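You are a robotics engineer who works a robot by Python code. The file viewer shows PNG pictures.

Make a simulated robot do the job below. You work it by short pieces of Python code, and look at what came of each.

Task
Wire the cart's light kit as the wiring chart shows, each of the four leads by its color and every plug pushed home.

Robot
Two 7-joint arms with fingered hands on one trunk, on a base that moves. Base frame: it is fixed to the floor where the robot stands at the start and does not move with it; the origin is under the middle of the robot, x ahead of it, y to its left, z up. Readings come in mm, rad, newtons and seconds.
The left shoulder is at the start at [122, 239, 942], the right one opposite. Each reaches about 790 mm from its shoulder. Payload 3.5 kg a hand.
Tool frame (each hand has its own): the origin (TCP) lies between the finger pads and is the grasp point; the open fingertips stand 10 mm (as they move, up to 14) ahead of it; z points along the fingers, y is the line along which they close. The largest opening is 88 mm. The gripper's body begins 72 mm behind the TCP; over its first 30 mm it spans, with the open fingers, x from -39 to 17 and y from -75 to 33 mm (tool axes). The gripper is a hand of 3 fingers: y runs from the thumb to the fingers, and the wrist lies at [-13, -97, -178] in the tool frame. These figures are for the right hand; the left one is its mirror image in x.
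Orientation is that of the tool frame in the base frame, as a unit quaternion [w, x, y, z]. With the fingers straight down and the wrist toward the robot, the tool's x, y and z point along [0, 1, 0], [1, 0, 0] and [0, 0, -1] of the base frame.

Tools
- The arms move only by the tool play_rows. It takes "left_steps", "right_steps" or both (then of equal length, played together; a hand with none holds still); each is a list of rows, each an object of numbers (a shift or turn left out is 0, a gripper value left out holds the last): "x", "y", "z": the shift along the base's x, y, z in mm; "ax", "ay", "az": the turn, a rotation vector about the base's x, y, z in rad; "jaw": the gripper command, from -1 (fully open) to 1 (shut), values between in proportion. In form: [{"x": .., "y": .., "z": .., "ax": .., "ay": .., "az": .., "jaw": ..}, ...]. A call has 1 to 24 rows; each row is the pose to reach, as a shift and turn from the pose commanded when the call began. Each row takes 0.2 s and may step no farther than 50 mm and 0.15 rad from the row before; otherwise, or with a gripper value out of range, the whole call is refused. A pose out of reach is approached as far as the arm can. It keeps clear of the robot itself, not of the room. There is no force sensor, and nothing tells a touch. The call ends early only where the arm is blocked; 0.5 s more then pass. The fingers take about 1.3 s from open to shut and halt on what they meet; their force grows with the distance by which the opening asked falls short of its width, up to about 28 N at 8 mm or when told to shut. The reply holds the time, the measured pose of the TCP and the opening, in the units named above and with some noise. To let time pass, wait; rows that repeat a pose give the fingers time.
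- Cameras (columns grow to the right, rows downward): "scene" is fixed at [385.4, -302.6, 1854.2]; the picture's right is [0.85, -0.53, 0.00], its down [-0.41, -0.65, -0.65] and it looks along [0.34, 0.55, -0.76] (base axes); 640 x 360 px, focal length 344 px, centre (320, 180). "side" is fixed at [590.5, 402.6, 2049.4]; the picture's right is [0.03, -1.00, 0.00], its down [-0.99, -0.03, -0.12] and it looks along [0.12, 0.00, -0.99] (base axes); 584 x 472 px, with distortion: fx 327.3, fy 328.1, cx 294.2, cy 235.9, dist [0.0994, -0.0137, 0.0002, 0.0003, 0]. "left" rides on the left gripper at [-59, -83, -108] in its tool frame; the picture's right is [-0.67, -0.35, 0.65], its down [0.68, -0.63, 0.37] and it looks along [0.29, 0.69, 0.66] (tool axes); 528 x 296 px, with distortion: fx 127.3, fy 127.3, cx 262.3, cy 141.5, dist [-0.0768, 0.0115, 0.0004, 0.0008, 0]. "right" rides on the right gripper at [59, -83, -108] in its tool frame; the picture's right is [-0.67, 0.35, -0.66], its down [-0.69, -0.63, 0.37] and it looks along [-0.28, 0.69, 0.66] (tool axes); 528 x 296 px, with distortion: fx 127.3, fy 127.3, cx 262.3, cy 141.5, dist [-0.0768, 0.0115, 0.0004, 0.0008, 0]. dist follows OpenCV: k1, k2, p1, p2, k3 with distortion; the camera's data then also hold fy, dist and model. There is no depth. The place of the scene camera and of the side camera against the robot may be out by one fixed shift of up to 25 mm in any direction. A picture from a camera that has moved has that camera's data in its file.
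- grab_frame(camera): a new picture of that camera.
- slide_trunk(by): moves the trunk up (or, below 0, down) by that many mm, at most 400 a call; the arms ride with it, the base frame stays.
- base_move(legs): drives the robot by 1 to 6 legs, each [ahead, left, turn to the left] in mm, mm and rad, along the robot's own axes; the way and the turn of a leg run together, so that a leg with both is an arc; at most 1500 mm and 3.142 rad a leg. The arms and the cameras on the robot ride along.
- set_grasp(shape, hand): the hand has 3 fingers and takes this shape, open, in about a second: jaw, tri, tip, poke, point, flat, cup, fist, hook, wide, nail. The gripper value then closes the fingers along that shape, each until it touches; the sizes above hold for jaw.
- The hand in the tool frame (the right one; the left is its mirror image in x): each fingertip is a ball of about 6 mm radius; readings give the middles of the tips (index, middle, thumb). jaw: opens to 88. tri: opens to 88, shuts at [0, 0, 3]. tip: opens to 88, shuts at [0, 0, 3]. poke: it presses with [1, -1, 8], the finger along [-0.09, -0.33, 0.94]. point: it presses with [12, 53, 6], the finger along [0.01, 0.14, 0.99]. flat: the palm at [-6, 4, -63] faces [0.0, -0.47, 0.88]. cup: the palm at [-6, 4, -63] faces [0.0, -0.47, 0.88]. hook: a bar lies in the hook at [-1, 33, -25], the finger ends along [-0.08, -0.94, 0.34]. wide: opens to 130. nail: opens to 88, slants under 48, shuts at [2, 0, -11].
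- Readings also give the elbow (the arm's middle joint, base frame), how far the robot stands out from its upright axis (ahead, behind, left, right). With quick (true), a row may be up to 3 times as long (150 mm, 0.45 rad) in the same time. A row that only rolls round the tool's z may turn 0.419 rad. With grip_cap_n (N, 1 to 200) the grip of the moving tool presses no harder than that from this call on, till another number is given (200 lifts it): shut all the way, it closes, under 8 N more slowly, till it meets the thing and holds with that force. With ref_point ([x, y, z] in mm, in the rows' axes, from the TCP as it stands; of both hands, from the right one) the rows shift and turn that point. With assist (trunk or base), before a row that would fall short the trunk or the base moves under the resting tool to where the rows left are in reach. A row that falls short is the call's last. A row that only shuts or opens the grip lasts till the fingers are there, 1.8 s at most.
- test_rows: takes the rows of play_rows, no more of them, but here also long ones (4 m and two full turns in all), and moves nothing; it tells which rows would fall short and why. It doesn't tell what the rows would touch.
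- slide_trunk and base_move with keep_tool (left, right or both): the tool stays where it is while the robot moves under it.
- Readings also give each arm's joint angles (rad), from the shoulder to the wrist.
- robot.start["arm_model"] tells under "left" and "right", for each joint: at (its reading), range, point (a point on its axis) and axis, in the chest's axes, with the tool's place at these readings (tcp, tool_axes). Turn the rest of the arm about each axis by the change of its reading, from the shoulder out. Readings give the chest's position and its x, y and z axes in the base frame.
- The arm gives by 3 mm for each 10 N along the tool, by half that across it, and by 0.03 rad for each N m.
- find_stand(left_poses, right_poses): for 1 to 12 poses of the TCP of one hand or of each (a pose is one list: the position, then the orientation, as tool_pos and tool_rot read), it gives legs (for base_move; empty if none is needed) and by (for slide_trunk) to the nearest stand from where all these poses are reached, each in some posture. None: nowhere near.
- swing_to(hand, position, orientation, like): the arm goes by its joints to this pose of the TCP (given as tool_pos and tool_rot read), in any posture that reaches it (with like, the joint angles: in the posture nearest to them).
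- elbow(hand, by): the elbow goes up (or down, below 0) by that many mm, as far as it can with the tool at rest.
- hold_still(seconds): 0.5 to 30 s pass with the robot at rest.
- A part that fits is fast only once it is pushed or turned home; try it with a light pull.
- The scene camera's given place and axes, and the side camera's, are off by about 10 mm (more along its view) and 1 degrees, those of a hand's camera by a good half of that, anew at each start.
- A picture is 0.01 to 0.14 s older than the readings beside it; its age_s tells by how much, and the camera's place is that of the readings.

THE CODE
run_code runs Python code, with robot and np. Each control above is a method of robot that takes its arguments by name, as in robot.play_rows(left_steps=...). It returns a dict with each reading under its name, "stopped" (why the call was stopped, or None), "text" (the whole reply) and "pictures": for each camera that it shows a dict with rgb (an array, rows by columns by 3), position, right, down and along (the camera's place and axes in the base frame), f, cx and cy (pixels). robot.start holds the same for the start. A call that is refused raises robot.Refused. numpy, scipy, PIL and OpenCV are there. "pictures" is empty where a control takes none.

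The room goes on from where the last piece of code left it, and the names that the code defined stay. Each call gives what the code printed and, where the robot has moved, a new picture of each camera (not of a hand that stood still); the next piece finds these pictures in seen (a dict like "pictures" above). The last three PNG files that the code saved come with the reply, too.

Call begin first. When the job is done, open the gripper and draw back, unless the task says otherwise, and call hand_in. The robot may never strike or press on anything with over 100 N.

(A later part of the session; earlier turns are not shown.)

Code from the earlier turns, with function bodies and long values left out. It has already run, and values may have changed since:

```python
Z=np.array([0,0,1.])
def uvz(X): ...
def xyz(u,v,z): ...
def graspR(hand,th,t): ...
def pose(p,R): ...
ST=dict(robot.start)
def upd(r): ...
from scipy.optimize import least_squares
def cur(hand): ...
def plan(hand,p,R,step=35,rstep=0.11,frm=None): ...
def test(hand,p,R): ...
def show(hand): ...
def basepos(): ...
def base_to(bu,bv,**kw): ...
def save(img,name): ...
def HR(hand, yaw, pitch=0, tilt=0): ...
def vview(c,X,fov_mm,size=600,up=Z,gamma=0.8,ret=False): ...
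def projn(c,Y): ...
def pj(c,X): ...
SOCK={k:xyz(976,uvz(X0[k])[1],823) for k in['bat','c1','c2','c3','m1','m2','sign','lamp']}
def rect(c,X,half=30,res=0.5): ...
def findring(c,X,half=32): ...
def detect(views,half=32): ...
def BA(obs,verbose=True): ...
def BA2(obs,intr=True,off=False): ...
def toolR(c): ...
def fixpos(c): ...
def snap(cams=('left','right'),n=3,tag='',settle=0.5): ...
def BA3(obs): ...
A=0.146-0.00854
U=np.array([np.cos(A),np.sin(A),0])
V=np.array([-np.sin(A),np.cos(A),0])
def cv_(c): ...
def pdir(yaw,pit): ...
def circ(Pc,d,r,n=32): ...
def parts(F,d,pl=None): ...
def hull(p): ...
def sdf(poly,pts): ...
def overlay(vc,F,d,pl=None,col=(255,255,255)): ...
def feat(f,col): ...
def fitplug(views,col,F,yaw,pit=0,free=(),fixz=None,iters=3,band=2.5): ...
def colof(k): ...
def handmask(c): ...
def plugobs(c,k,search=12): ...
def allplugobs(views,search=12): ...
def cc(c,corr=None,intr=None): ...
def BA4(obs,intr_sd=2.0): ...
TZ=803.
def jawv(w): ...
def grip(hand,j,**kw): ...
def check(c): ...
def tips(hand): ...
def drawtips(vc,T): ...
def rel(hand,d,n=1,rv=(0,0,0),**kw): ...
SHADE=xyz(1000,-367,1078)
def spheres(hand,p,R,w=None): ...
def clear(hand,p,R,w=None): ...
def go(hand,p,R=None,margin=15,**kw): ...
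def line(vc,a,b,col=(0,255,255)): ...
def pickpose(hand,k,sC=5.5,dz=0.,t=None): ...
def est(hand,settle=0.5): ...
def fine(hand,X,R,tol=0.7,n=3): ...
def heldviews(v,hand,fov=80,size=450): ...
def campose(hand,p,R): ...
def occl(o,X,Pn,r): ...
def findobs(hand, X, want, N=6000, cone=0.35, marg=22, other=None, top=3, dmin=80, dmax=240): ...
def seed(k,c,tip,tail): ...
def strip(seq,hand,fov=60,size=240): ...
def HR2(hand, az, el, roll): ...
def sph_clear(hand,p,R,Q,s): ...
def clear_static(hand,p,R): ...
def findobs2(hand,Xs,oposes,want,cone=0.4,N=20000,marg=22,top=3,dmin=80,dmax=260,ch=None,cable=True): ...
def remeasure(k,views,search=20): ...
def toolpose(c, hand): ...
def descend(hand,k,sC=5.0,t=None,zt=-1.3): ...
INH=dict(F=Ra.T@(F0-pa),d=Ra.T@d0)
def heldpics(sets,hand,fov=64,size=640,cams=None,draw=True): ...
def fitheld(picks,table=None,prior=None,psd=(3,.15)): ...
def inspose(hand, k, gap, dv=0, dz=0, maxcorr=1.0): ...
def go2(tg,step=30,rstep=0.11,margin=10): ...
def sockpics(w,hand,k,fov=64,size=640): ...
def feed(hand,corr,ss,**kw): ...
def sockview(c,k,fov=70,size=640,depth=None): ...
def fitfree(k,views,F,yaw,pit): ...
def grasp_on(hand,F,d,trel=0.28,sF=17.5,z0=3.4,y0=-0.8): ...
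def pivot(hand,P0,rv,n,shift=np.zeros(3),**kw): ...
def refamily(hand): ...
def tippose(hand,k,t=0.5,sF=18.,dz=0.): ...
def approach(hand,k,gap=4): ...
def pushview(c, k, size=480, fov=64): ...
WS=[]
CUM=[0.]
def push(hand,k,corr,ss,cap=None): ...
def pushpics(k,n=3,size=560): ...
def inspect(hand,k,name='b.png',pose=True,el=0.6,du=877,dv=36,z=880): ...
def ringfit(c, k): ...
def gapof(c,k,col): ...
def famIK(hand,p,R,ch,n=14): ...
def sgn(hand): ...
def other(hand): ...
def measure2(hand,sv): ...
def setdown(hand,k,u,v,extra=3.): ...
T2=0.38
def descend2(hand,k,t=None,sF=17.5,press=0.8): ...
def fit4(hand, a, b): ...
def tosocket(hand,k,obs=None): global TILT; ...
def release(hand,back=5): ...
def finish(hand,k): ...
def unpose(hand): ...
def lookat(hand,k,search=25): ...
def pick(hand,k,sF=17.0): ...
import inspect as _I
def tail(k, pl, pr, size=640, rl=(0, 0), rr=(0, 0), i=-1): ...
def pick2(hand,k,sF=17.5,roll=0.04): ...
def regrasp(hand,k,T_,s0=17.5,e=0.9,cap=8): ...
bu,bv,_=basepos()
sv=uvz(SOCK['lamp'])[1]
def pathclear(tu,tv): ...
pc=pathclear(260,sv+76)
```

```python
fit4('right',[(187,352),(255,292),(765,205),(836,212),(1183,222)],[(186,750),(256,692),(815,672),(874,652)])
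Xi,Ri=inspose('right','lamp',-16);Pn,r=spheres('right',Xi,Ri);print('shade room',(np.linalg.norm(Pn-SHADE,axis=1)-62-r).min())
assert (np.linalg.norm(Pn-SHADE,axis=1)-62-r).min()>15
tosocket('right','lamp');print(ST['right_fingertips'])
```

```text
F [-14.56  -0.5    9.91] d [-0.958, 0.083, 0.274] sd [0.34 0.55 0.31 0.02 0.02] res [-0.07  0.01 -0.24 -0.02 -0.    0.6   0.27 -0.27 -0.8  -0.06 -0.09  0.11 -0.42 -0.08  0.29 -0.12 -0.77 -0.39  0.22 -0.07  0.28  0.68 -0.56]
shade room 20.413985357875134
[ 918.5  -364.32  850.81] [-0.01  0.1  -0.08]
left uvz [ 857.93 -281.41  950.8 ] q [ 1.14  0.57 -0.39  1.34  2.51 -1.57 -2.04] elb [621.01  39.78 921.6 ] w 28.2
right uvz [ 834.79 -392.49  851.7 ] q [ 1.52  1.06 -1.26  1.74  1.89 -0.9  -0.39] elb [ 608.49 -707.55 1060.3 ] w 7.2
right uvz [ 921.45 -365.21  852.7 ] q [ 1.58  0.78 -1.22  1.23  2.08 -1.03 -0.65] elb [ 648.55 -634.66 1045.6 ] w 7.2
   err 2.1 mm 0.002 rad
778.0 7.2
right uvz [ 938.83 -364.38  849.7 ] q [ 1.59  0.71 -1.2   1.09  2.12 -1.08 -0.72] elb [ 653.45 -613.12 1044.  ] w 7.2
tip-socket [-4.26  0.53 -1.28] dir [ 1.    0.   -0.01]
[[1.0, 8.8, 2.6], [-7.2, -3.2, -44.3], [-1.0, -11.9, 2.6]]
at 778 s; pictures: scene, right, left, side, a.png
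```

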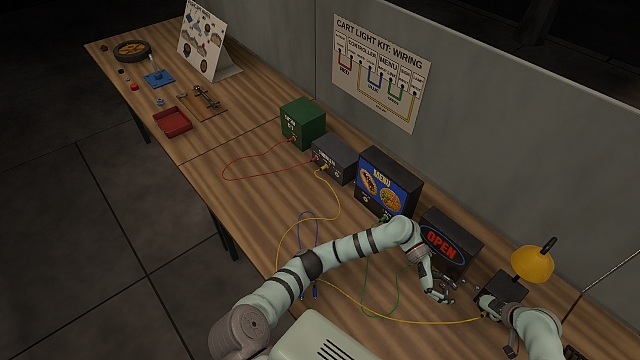

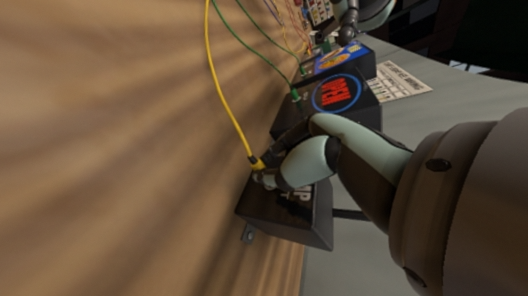

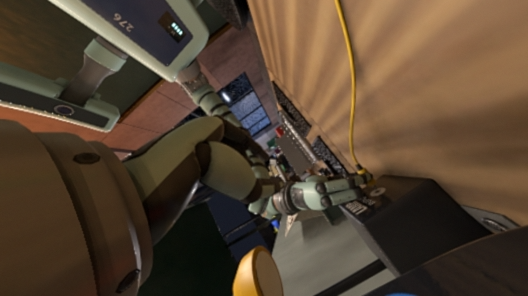

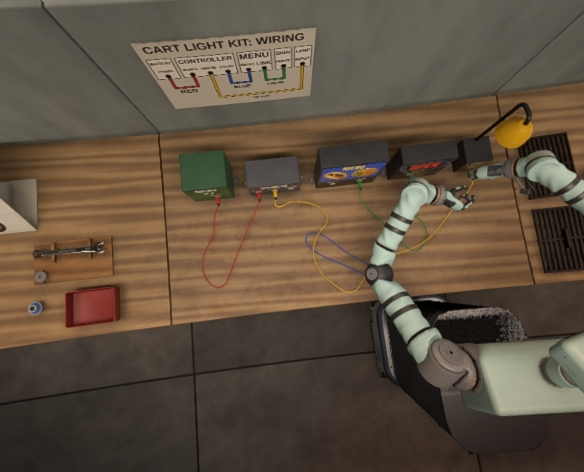

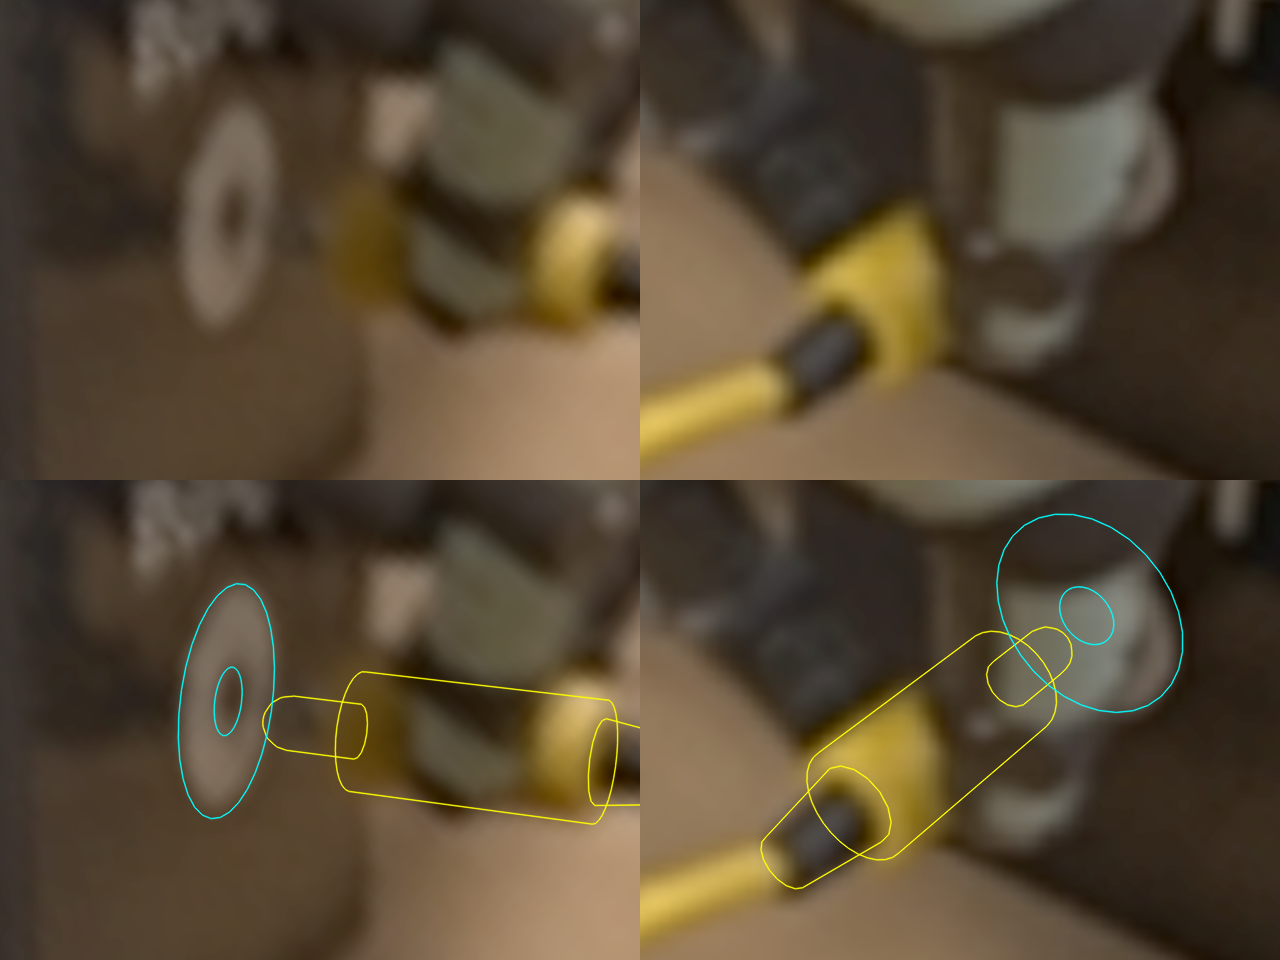

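```python
push('right','lamp',-0.3*V+1.5*Z,(0,0,2.5,5,7,8.5),cap=3.5)
pushpics('lamp',1,640)
```

```text
t 779.8 cum 8.5 tip [3.78 0.99 0.25] w 7.7 [1.6, 7.9, 3.0] [-1.2, -11.2, 1.7] chest 48.9
at 780 s; pictures: scene, right, side, a.png
```

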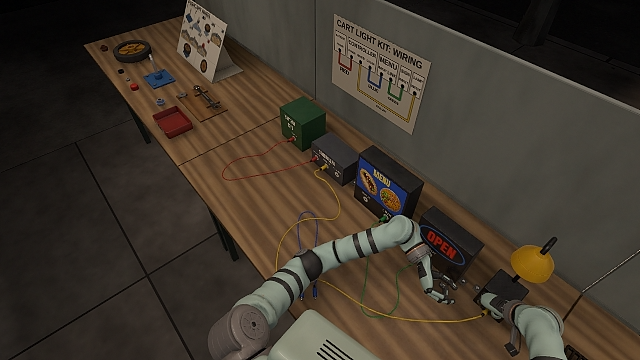

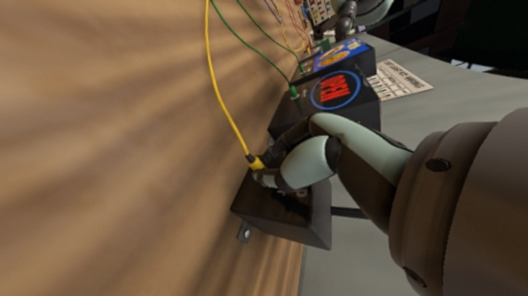

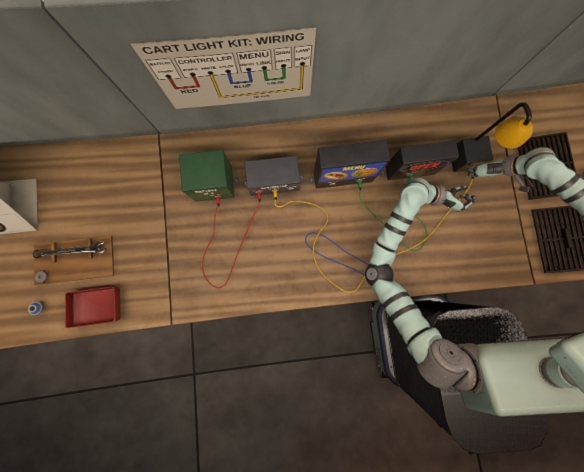

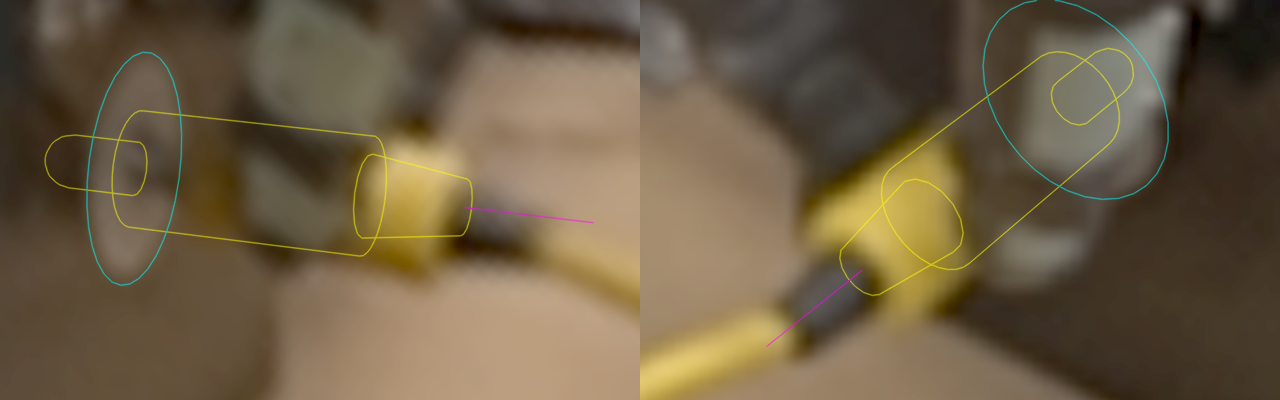

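```python
T_=tail('lamp',(535,237),(148,332),rl=(0,-6),rr=(-4,5))
push('right','lamp',-0.5*T_[1]*V,(1.2,2.5),cap=3.5);pushpics('lamp',1,640)
```

```text
tail uvz [-42.9   1.7  -2.3] res [ 1.  1.  1. -1.]
t 781.3 cum 11.0 tip [ 7.65 -0.62 -0.25] w 0.2 [1.6, 2.9, 3.9] [-0.2, -6.1, 1.4] chest 48.5
at 781 s; pictures: scene, right, side, a.png
```

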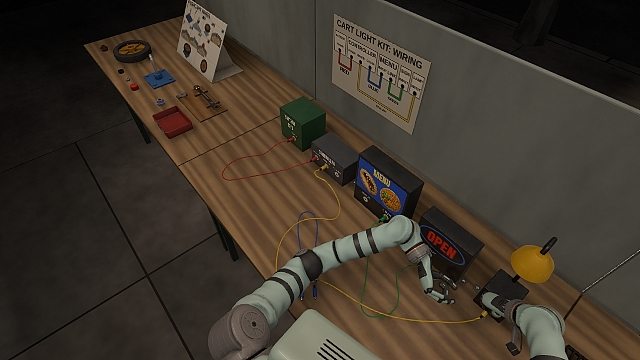

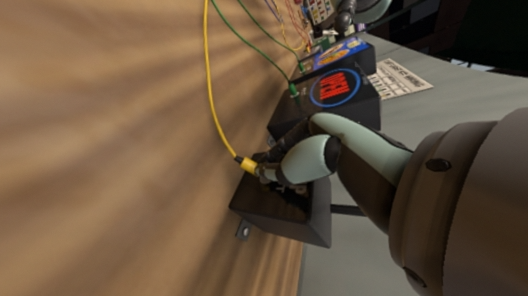

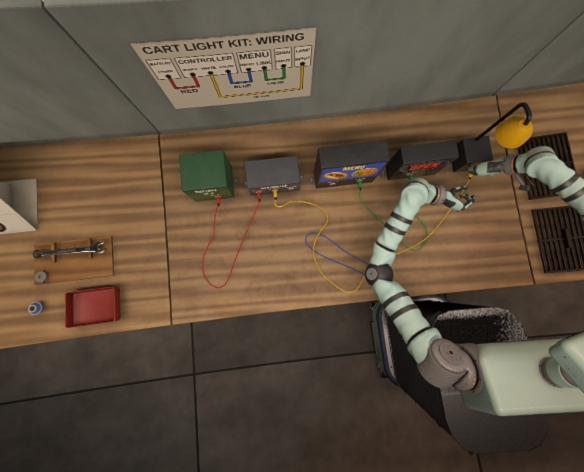

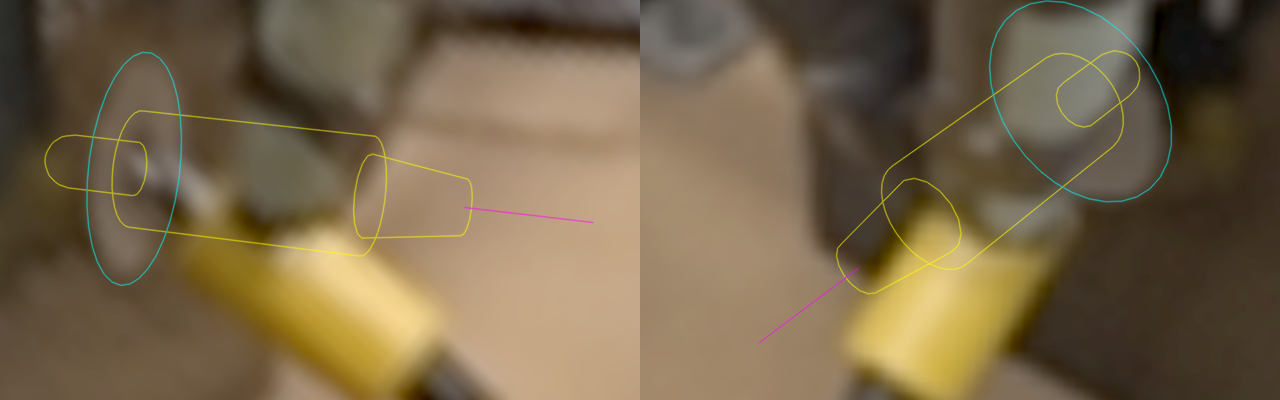

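```python
rel('right',6*Z-6*U,2);grip('right',jawv(24));rel('right',14*Z-6*U,2);w=snap();WS.append(w)
vs=[cv_(w[h]) for h in w];d0=np.cos(.55)*U+np.sin(.55)*Z
F,yw,pt,pl,e=fitplug(vs,colof('ye2'),SOCK['lamp']-8*d0,A,pitch=.55,iters=3) if 'pitch' in _I.signature(fitplug).parameters else (None,)*5
Xc=SOCK['lamp']-20*d0;HV=[vview(d,Xc,70,600,ret=True,gamma=.7) for d in vs]
if F is not None:
    d=pdir(yw,pt);print(uvz(F-SOCK['lamp']),yw-A,pt,e,'tip',uvz(F+10*d-SOCK['lamp']))
    for vc in HV: overlay(vc,F,d)
save(np.hstack([vc['rgb'] for vc in HV]),'a.png')
```

```text
right w 23.4 [[0.4, 17.9, 3.3], [-6.7, -2.8, -40.0], [-0.1, -18.3, 3.2]]
(views, col, F, yaw, pit=0, free=(), fixz=None, iters=3, band=2.5)
at 785 s; pictures: scene, right, side, a.png
```

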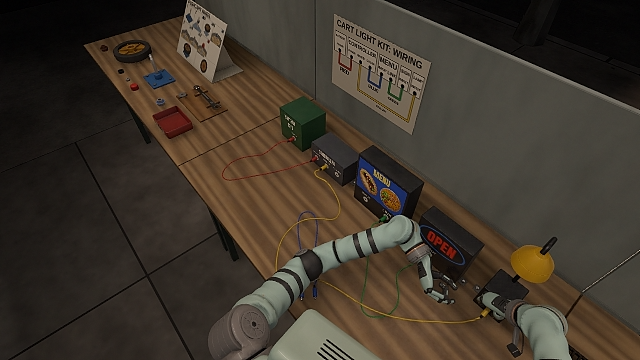

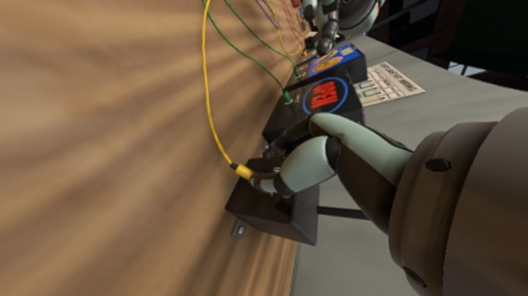

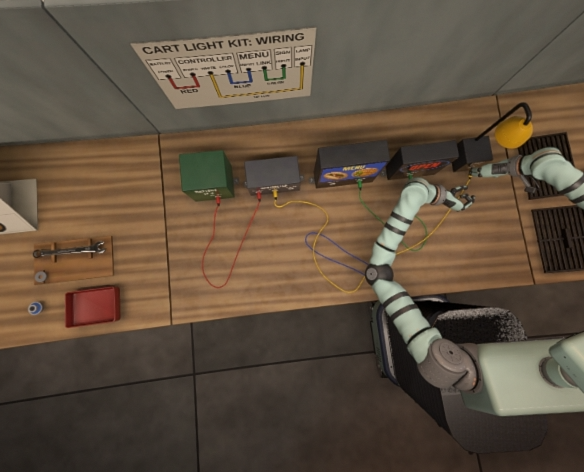

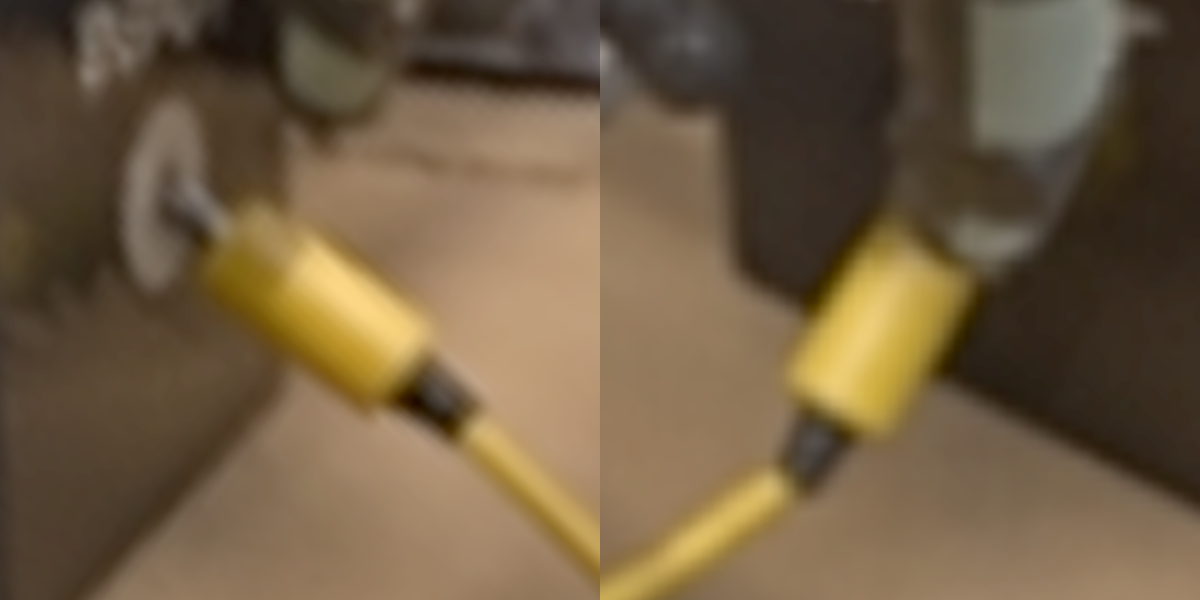

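```python
k='lamp'
print([pj(vc,SOCK[k]) for vc in HV])
obs=[np.array([470,422.])-(np.array([165,196.])-pj(HV[0],SOCK[k])),np.array([193,478.])-[-3,4]]
r=least_squares(lambda x:np.concatenate([pj(vc,SOCK[k]+x[0]*U+x[1]*V+x[2]*Z)-o for vc,o in zip(HV,obs)]),[-35,0,-20]);print(r.x,r.fun)
E=SOCK[k]+r.x[0]*U+r.x[1]*V+r.x[2]*Z;piv=SOCK[k]+0.3*U;d=(piv-E)/np.linalg.norm(piv-E);F=E+35*d;print(uvz(d),np.arcsin(d[2]),uvz(F-SOCK[k]),uvz(F+10*d-SOCK[k]))
for vc in HV: overlay(vc,F,d)
save(np.hstack([vc['rgb'] for vc in HV]),'a.png')
for trel in(0.25,0.38):
    X,R=grasp_on('right',F,d,trel=trel,sF=18,z0=1.8,y0=-0.5);print(trel,uvz(X),clear('right',X,R),test('right',X,R)[:30])
    Pn,rr=spheres('right',X,R);i=np.argsort(Pn[:,2]-rr)[:5];print(np.c_[Pn[i,2]-rr[i]-TZ,rr[i]].T)
```

```text
[array([163.47, 198.23]), array([382.35, 154.89])]
[-37.58   0.26 -22.73] [-3.26 -2.5  -2.03  3.5 ]
[ 0.86 -0.01  0.51] 0.5404829695788056 [-7.57  0.06 -4.72] [ 1.01 -0.    0.42]
0.25 [ 946.23 -365.56  832.81] (9.18380658060505, 'lamp') every row is in reach
right fi
[[18.15 21.7  28.1  31.71 40.44]
 [ 6.    6.    6.   10.   14.  ]]
0.38 [ 946.27 -365.56  832.75] (9.773508934934625, 'lamp') every row is in reach
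right fi
[[17.95 21.93 26.18 28.52 29.1 ]
 [ 6.    6.   22.   10.    6.  ]]
at 785 s; pictures: scene, side, a.png
```

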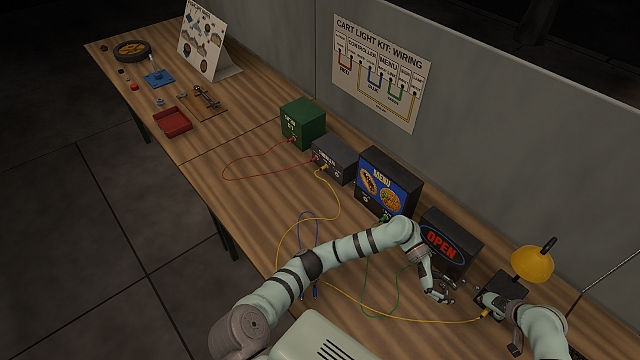

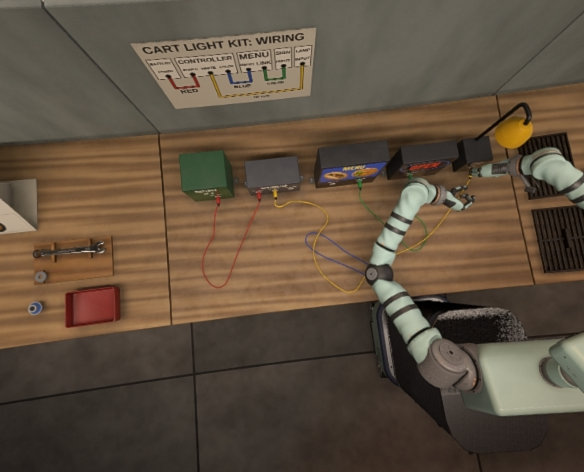

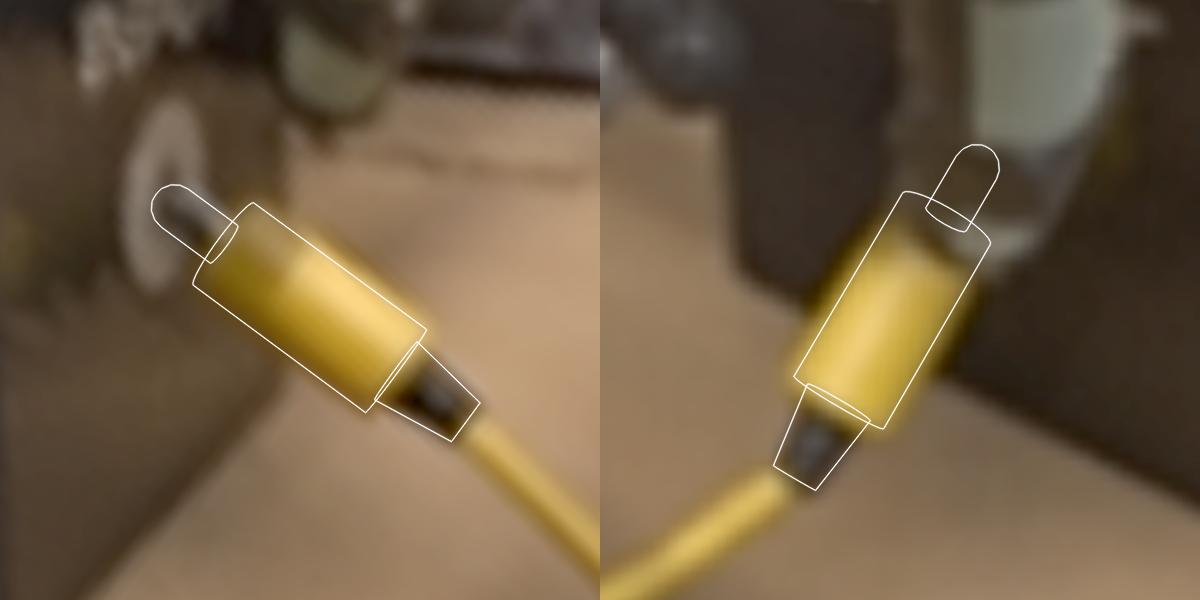

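```python
X,R=grasp_on('right',F,d,trel=0.38,sF=17,z0=1.9,y0=-0.4)
go('right',X-22*R[:,2]+4*Z,R,step=15,rstep=.1,margin=5);fine('right',X-14*R[:,2],R,n=1)
p,R1=fine('right',X,R,n=3,tol=.6);w=snap();print(ST['right_fingertips']);show('right')
save(heldpics([w],'right',size=640),'a.png')
```

```text
right uvz [ 926.88 -365.35  850.9 ] q [ 1.35  0.9  -1.15  1.66  0.99 -0.56 -0.41] elb [ 612.09 -685.14 1005.2 ] w 23.3
   err 2.7 mm 0.006 rad
fine 1 [ 1.57 -0.35  0.42] [ 2.63 -2.62  1.72]
fine 3 [-0.49 -0.38  0.59] [-0.76  4.88 -6.31]
[[0.4, 17.9, 3.3], [-6.7, -2.8, -40.0], [-0.1, -18.3, 3.2]]
right uvz [ 946.52 -365.65  833.5 ] q [ 1.37  0.86 -1.2   1.54  1.03 -0.47 -0.52] elb [ 617.23 -671.31 1000.3 ] w 23.3
at 793 s; pictures: scene, right, side, a.png
```

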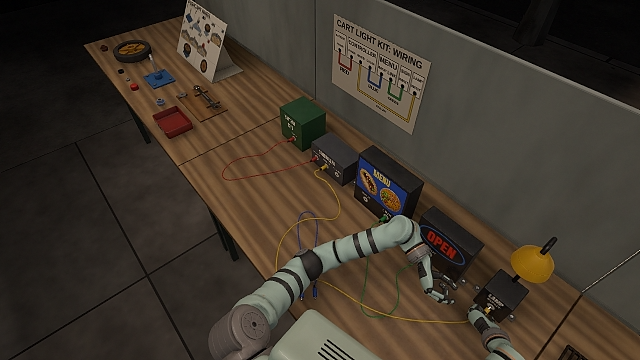

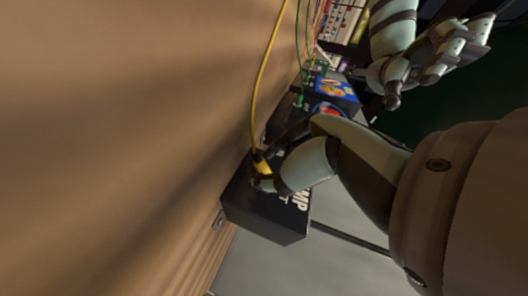

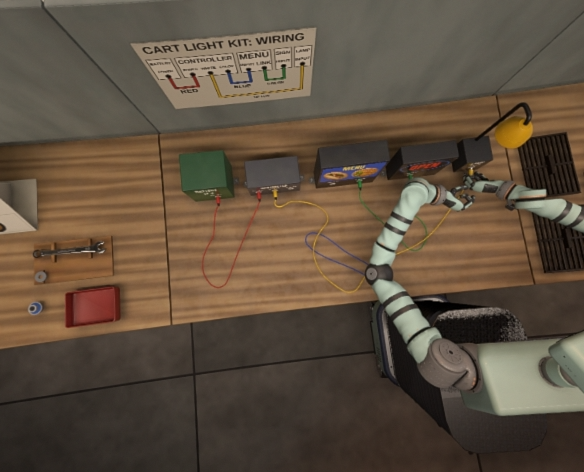

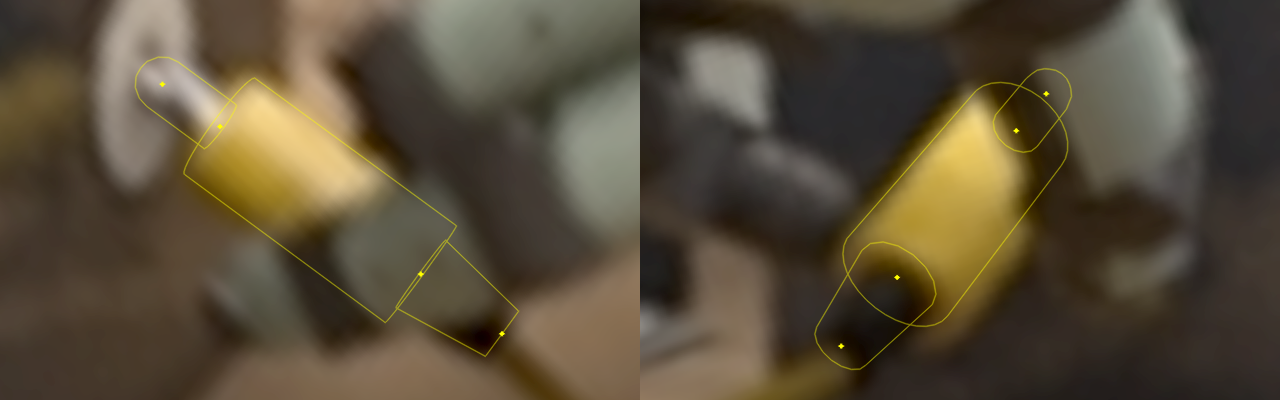

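```python
grip('right',1.0,grip_cap_n=3);upd(robot.hold_still(seconds=0.5));w1=snap();print(ST['right_fingertips'],ST['right_grip_width'])
pivot('right',SOCK['lamp']-1.0*U,np.cross(d,U)/np.linalg.norm(np.cross(d,U))*np.arccos(d@U),7,grip_cap_n=4)
w=snap();WS.append(w);show('right');print(ST['right_fingertips'])
p,R=toolpose(w,'right');print('tip',uvz(p+R@(INH['F']+10*INH['d'])-SOCK['lamp']),uvz(R@INH['d']))
save(np.vstack([heldpics([w1],'right',size=640),np.hstack([pushview(w[h],'lamp',640) for h in w])]),'a.png')
```

```text
right w 10.3 [[-0.4, 10.0, 2.7], [-7.4, -2.8, -42.9], [0.1, -11.6, 2.5]]
[[1.3, 10.7, 3.1], [-7.0, -3.4, -43.6], [0.1, -11.6, 2.5]] 9.4
right uvz [ 943.71 -364.86  848.2 ] q [ 1.6   0.75 -1.27  1.14  2.15 -0.96 -0.9 ] elb [ 649.87 -626.56 1049.1 ] w 5.6
[[0.4, 9.4, 4.4], [-6.4, -3.1, -46.2], [0.7, -10.1, 3.4]]
tip [1.44 0.41 0.96] [1. 0. 0.]
at 798 s; pictures: scene, right, side, a.png
```

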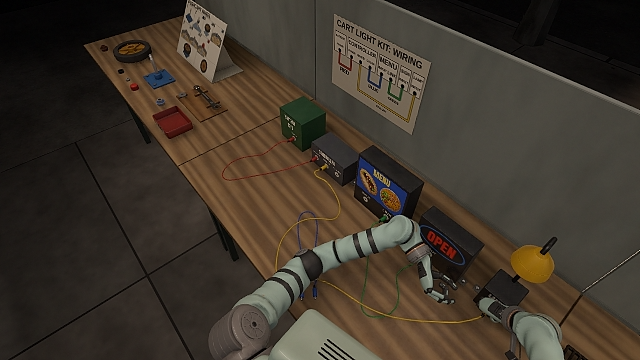

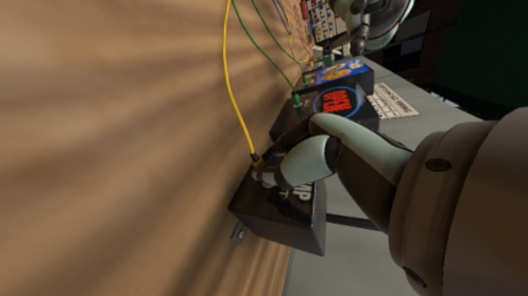

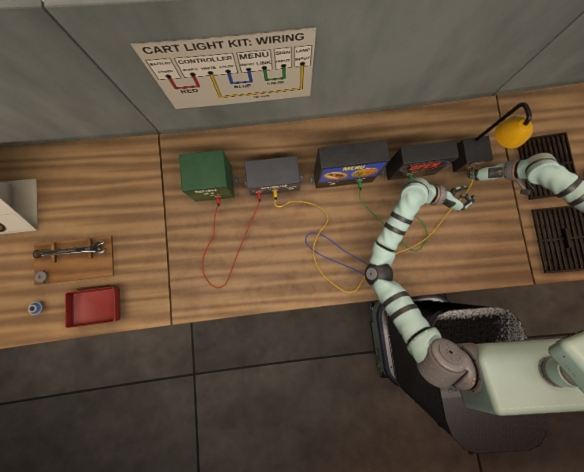

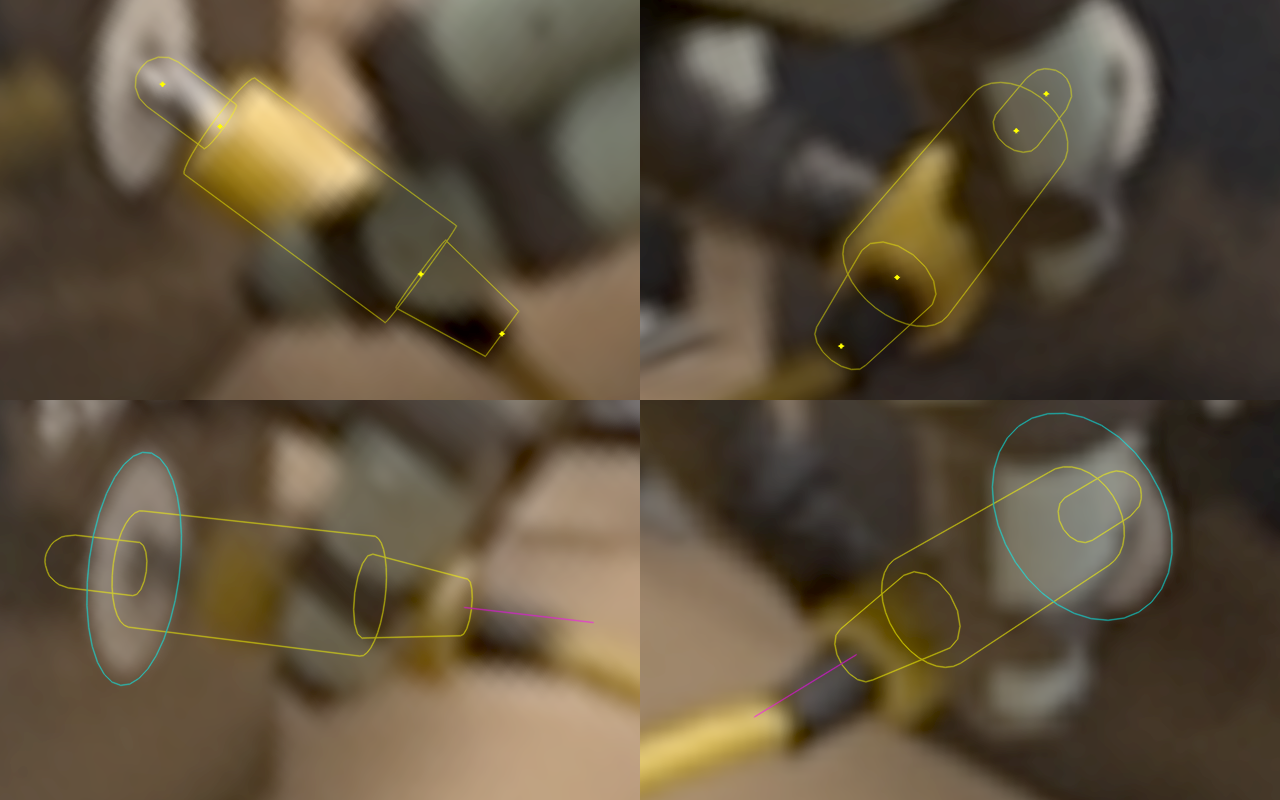

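```python
T_=tail('lamp',(548,243),(145,322),rl=(0,-6),rr=(0,3));CUM[0]=5
corr=-(T_[1]*V+T_[2]*Z)*0.5;print(uvz(corr))
push('right','lamp',corr,(0.5,2,3.5),cap=5);pushpics('lamp',1,640)
```

```text
tail uvz [-43.8   0.7  -3. ] res [-0. -0. -0.  1.]
[-0.   -0.37  1.49]
t 799.1 cum 8.5 tip [3.7  0.27 2.2 ] w 5.5 [1.2, 10.9, 3.4] [2.2, -10.2, 2.7] chest 48.9
at 799 s; pictures: scene, side, a.png
```

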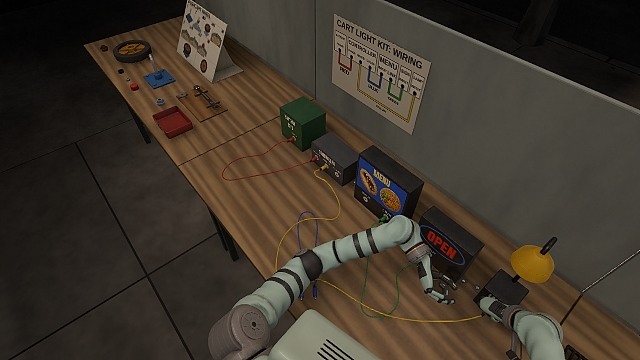

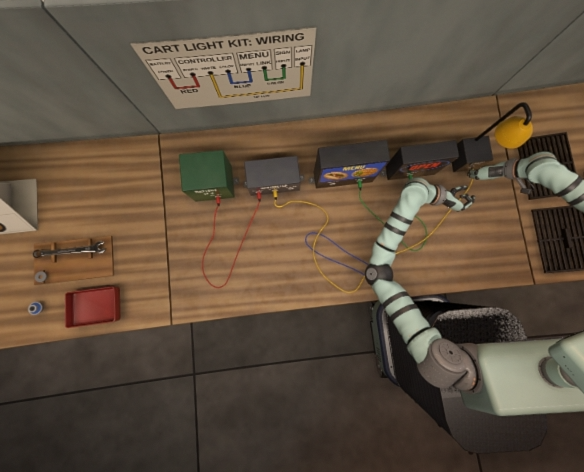

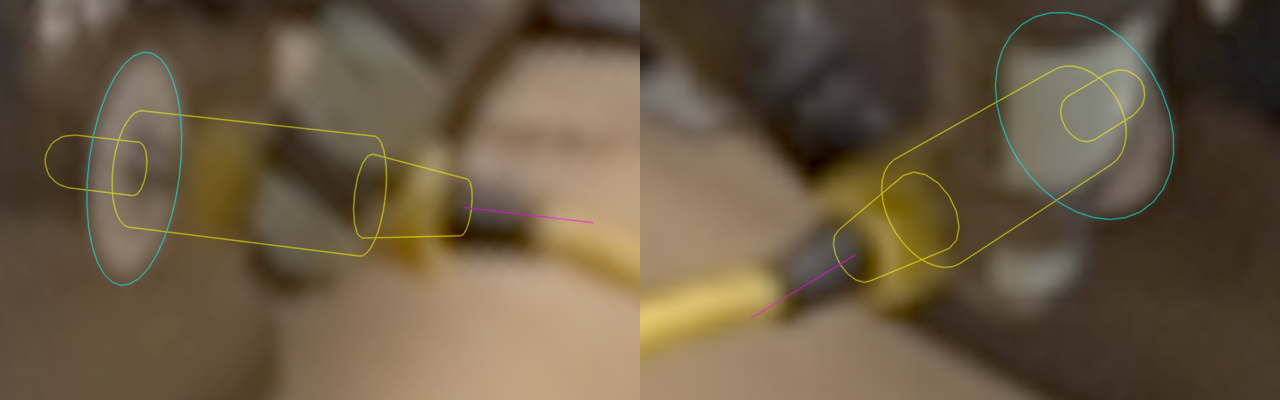

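```python
T_=tail('lamp',(537,222),(138,293),rl=(0,-6),rr=(0,0))
corr=-(T_[1]*V)*0.7-0.3*V-0.3*T_[2]*Z-0.2*Z;print(uvz(corr))
push('right','lamp',corr,(0,1.5,3),cap=10);pushpics('lamp',1,640)
```

```text
tail uvz [-43.    1.8  -0.7] res [ 1.  1.  1. -1.]
[-0.   -1.53  0.02]
t 800.3 cum 11.5 tip [ 6.48 -0.79  1.55] w 7.0 [1.0, 8.9, 3.9] [1.2, -10.3, 3.6] chest 47.9
at 800 s; pictures: scene, side, a.png
```

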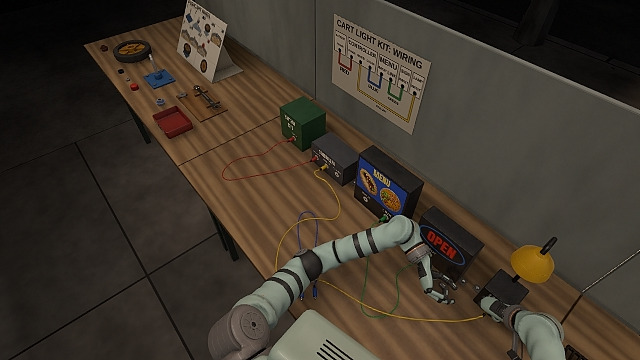

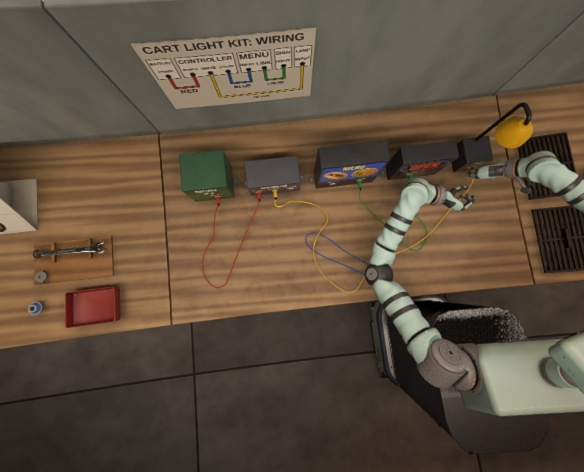

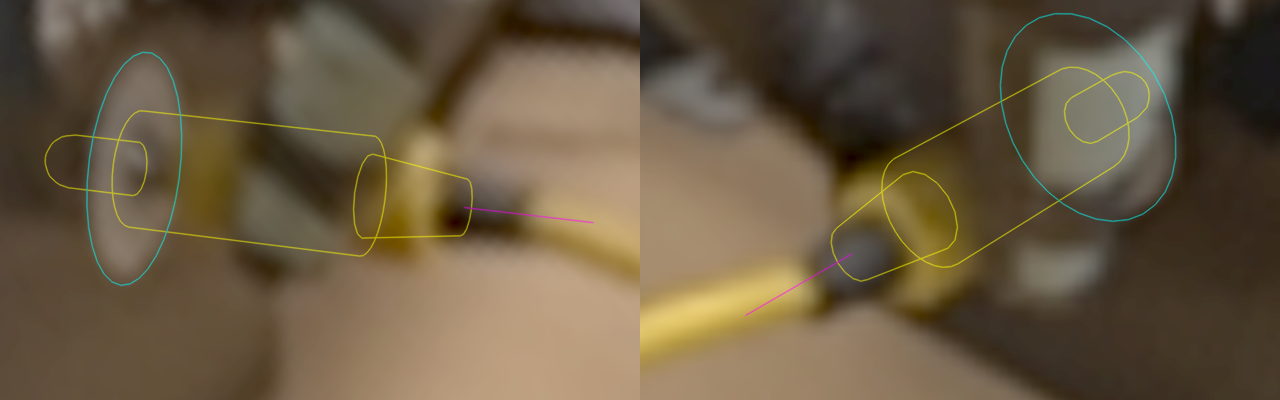

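```python
T_=tail('lamp',(527,209),(172,286),rl=(0,-6),rr=(0,0))
corr=-(T_[1]*V)*0.5-0.4*V-0.3*T_[2]*Z-0.5*Z;print(uvz(corr))
push('right','lamp',corr,(1,2.3,3.5),cap=16);pushpics('lamp',1,640)
```

```text
tail uvz [-41.   -0.9  -0.3] res [-1. -1. -1.  2.]
[-0.    0.07 -0.42]
t 801.8 cum 15.0 tip [7.42 0.39 0.21] w 6.5 [0.2, 10.3, 2.8] [2.1, -9.2, 3.0] chest 47.2
at 802 s; pictures: scene, side, a.png
```

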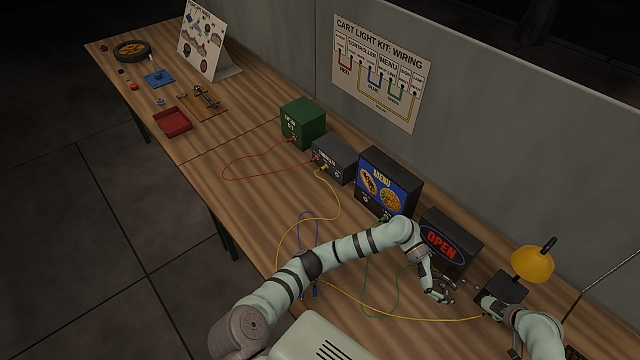

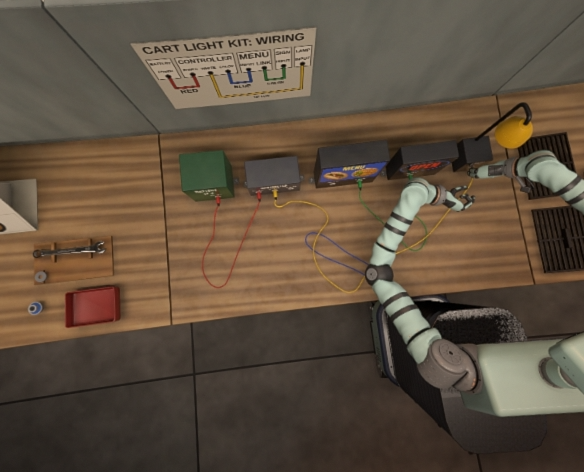

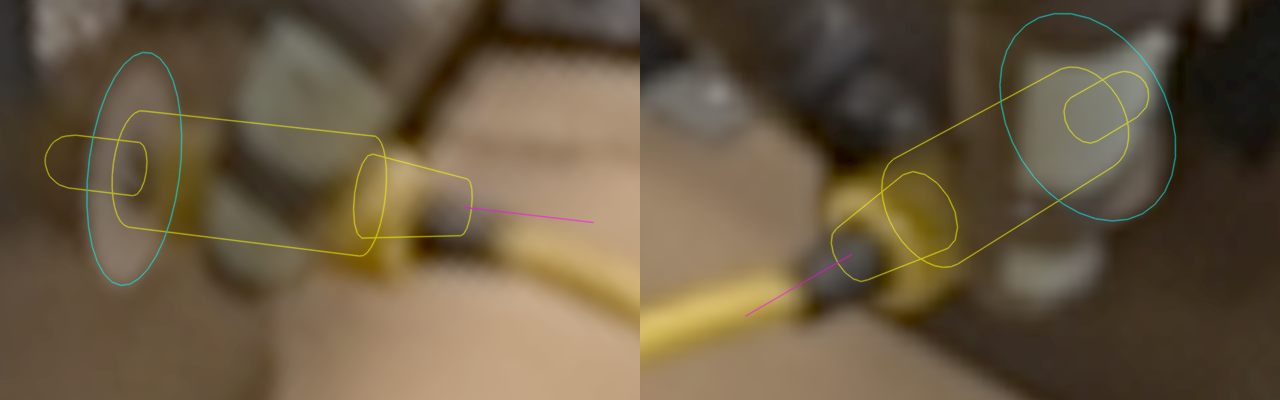

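```python
T_=tail('lamp',(497,238),(160,292),rl=(0,2),rr=(-10,-2))
corr=-(T_[1]*V)*0.6-0.3*V-0.25*T_[2]*Z;print(uvz(corr))
push('right','lamp',corr,(0.5,2,4),cap=21);pushpics('lamp',1,640)
```

```text
tail uvz [-39.1   1.1  -2.5] res [ 3.  3.  2. -4.]
[ 0.   -0.96  0.63]
t 803.4 cum 19.0 tip [12.35 -0.68  0.67] w 5.3 [0.7, 9.3, 4.5] [0.6, -8.9, 2.5] chest 47.3
at 803 s; pictures: scene, right, side, a.png
```

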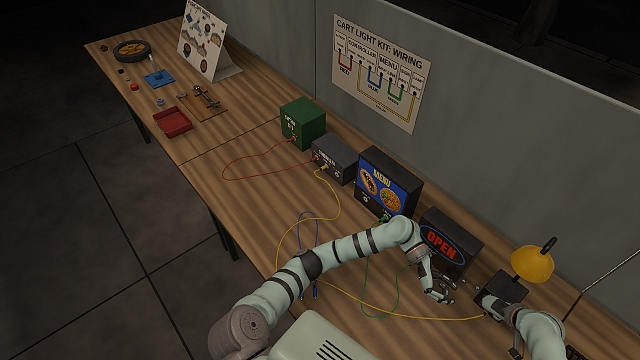

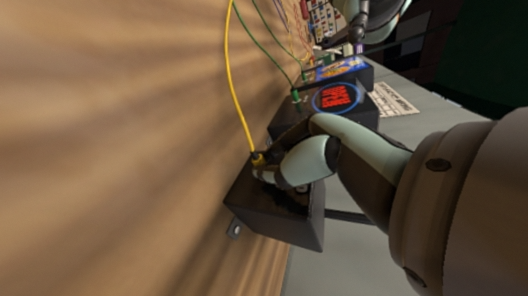

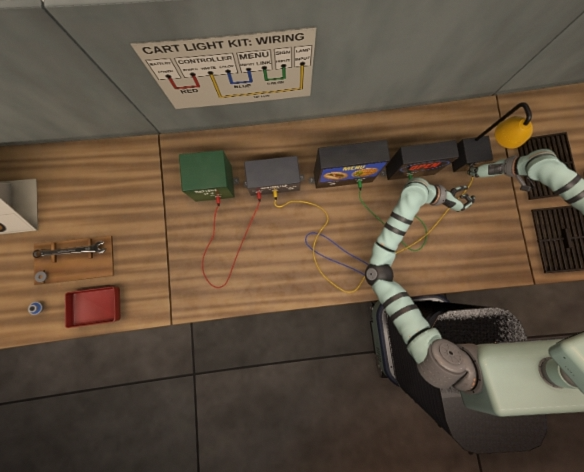

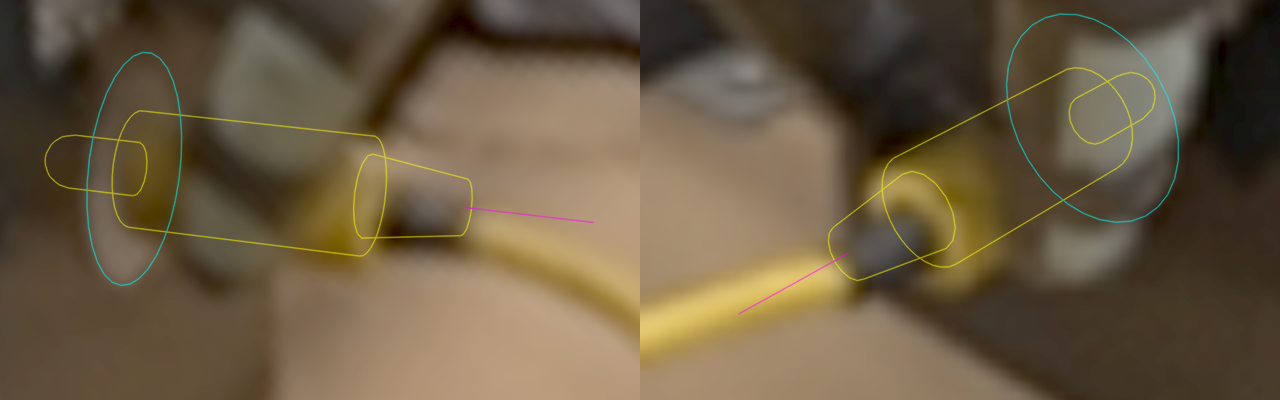

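```python
push('right','lamp',0*Z,(1.2,2.5),cap=22)
finish('right','lamp')
```

```text
t 804.5 cum 21.5 tip [12.85 -0.57  1.78] w 5.5 [0.7, 9.3, 4.5] [2.0, -8.8, 2.2] chest 46.2
right w 22.3 [[0.4, 17.1, 2.9], [-6.8, -2.7, -41.8], [-0.3, -17.4, 2.3]]
right uvz [ 830.34 -503.53  926.8 ] q [ 1.81  1.42 -1.51  1.96  1.74 -0.85  0.14] elb [ 536.86 -763.37 1148.7 ] w 22.3
   err 4.0 mm 0.004 rad
left uvz [ 880.16 -402.4   880.2 ] q [ 1.48  0.24 -0.61  0.77  2.29 -1.71 -2.2 ] elb [658.32 -91.87 982.3 ] w 28.2
   err 3.2 mm 0.009 rad
cam [-48.18 103.11  62.26]
lamp ring shift [ 1.11 -2.28] 46 -1.25 edges [-35.32 -25.36   2.74] cam [-55.66  98.44  62.76]
at 812 s; pictures: scene, right, left, side, a.png, b.png
```

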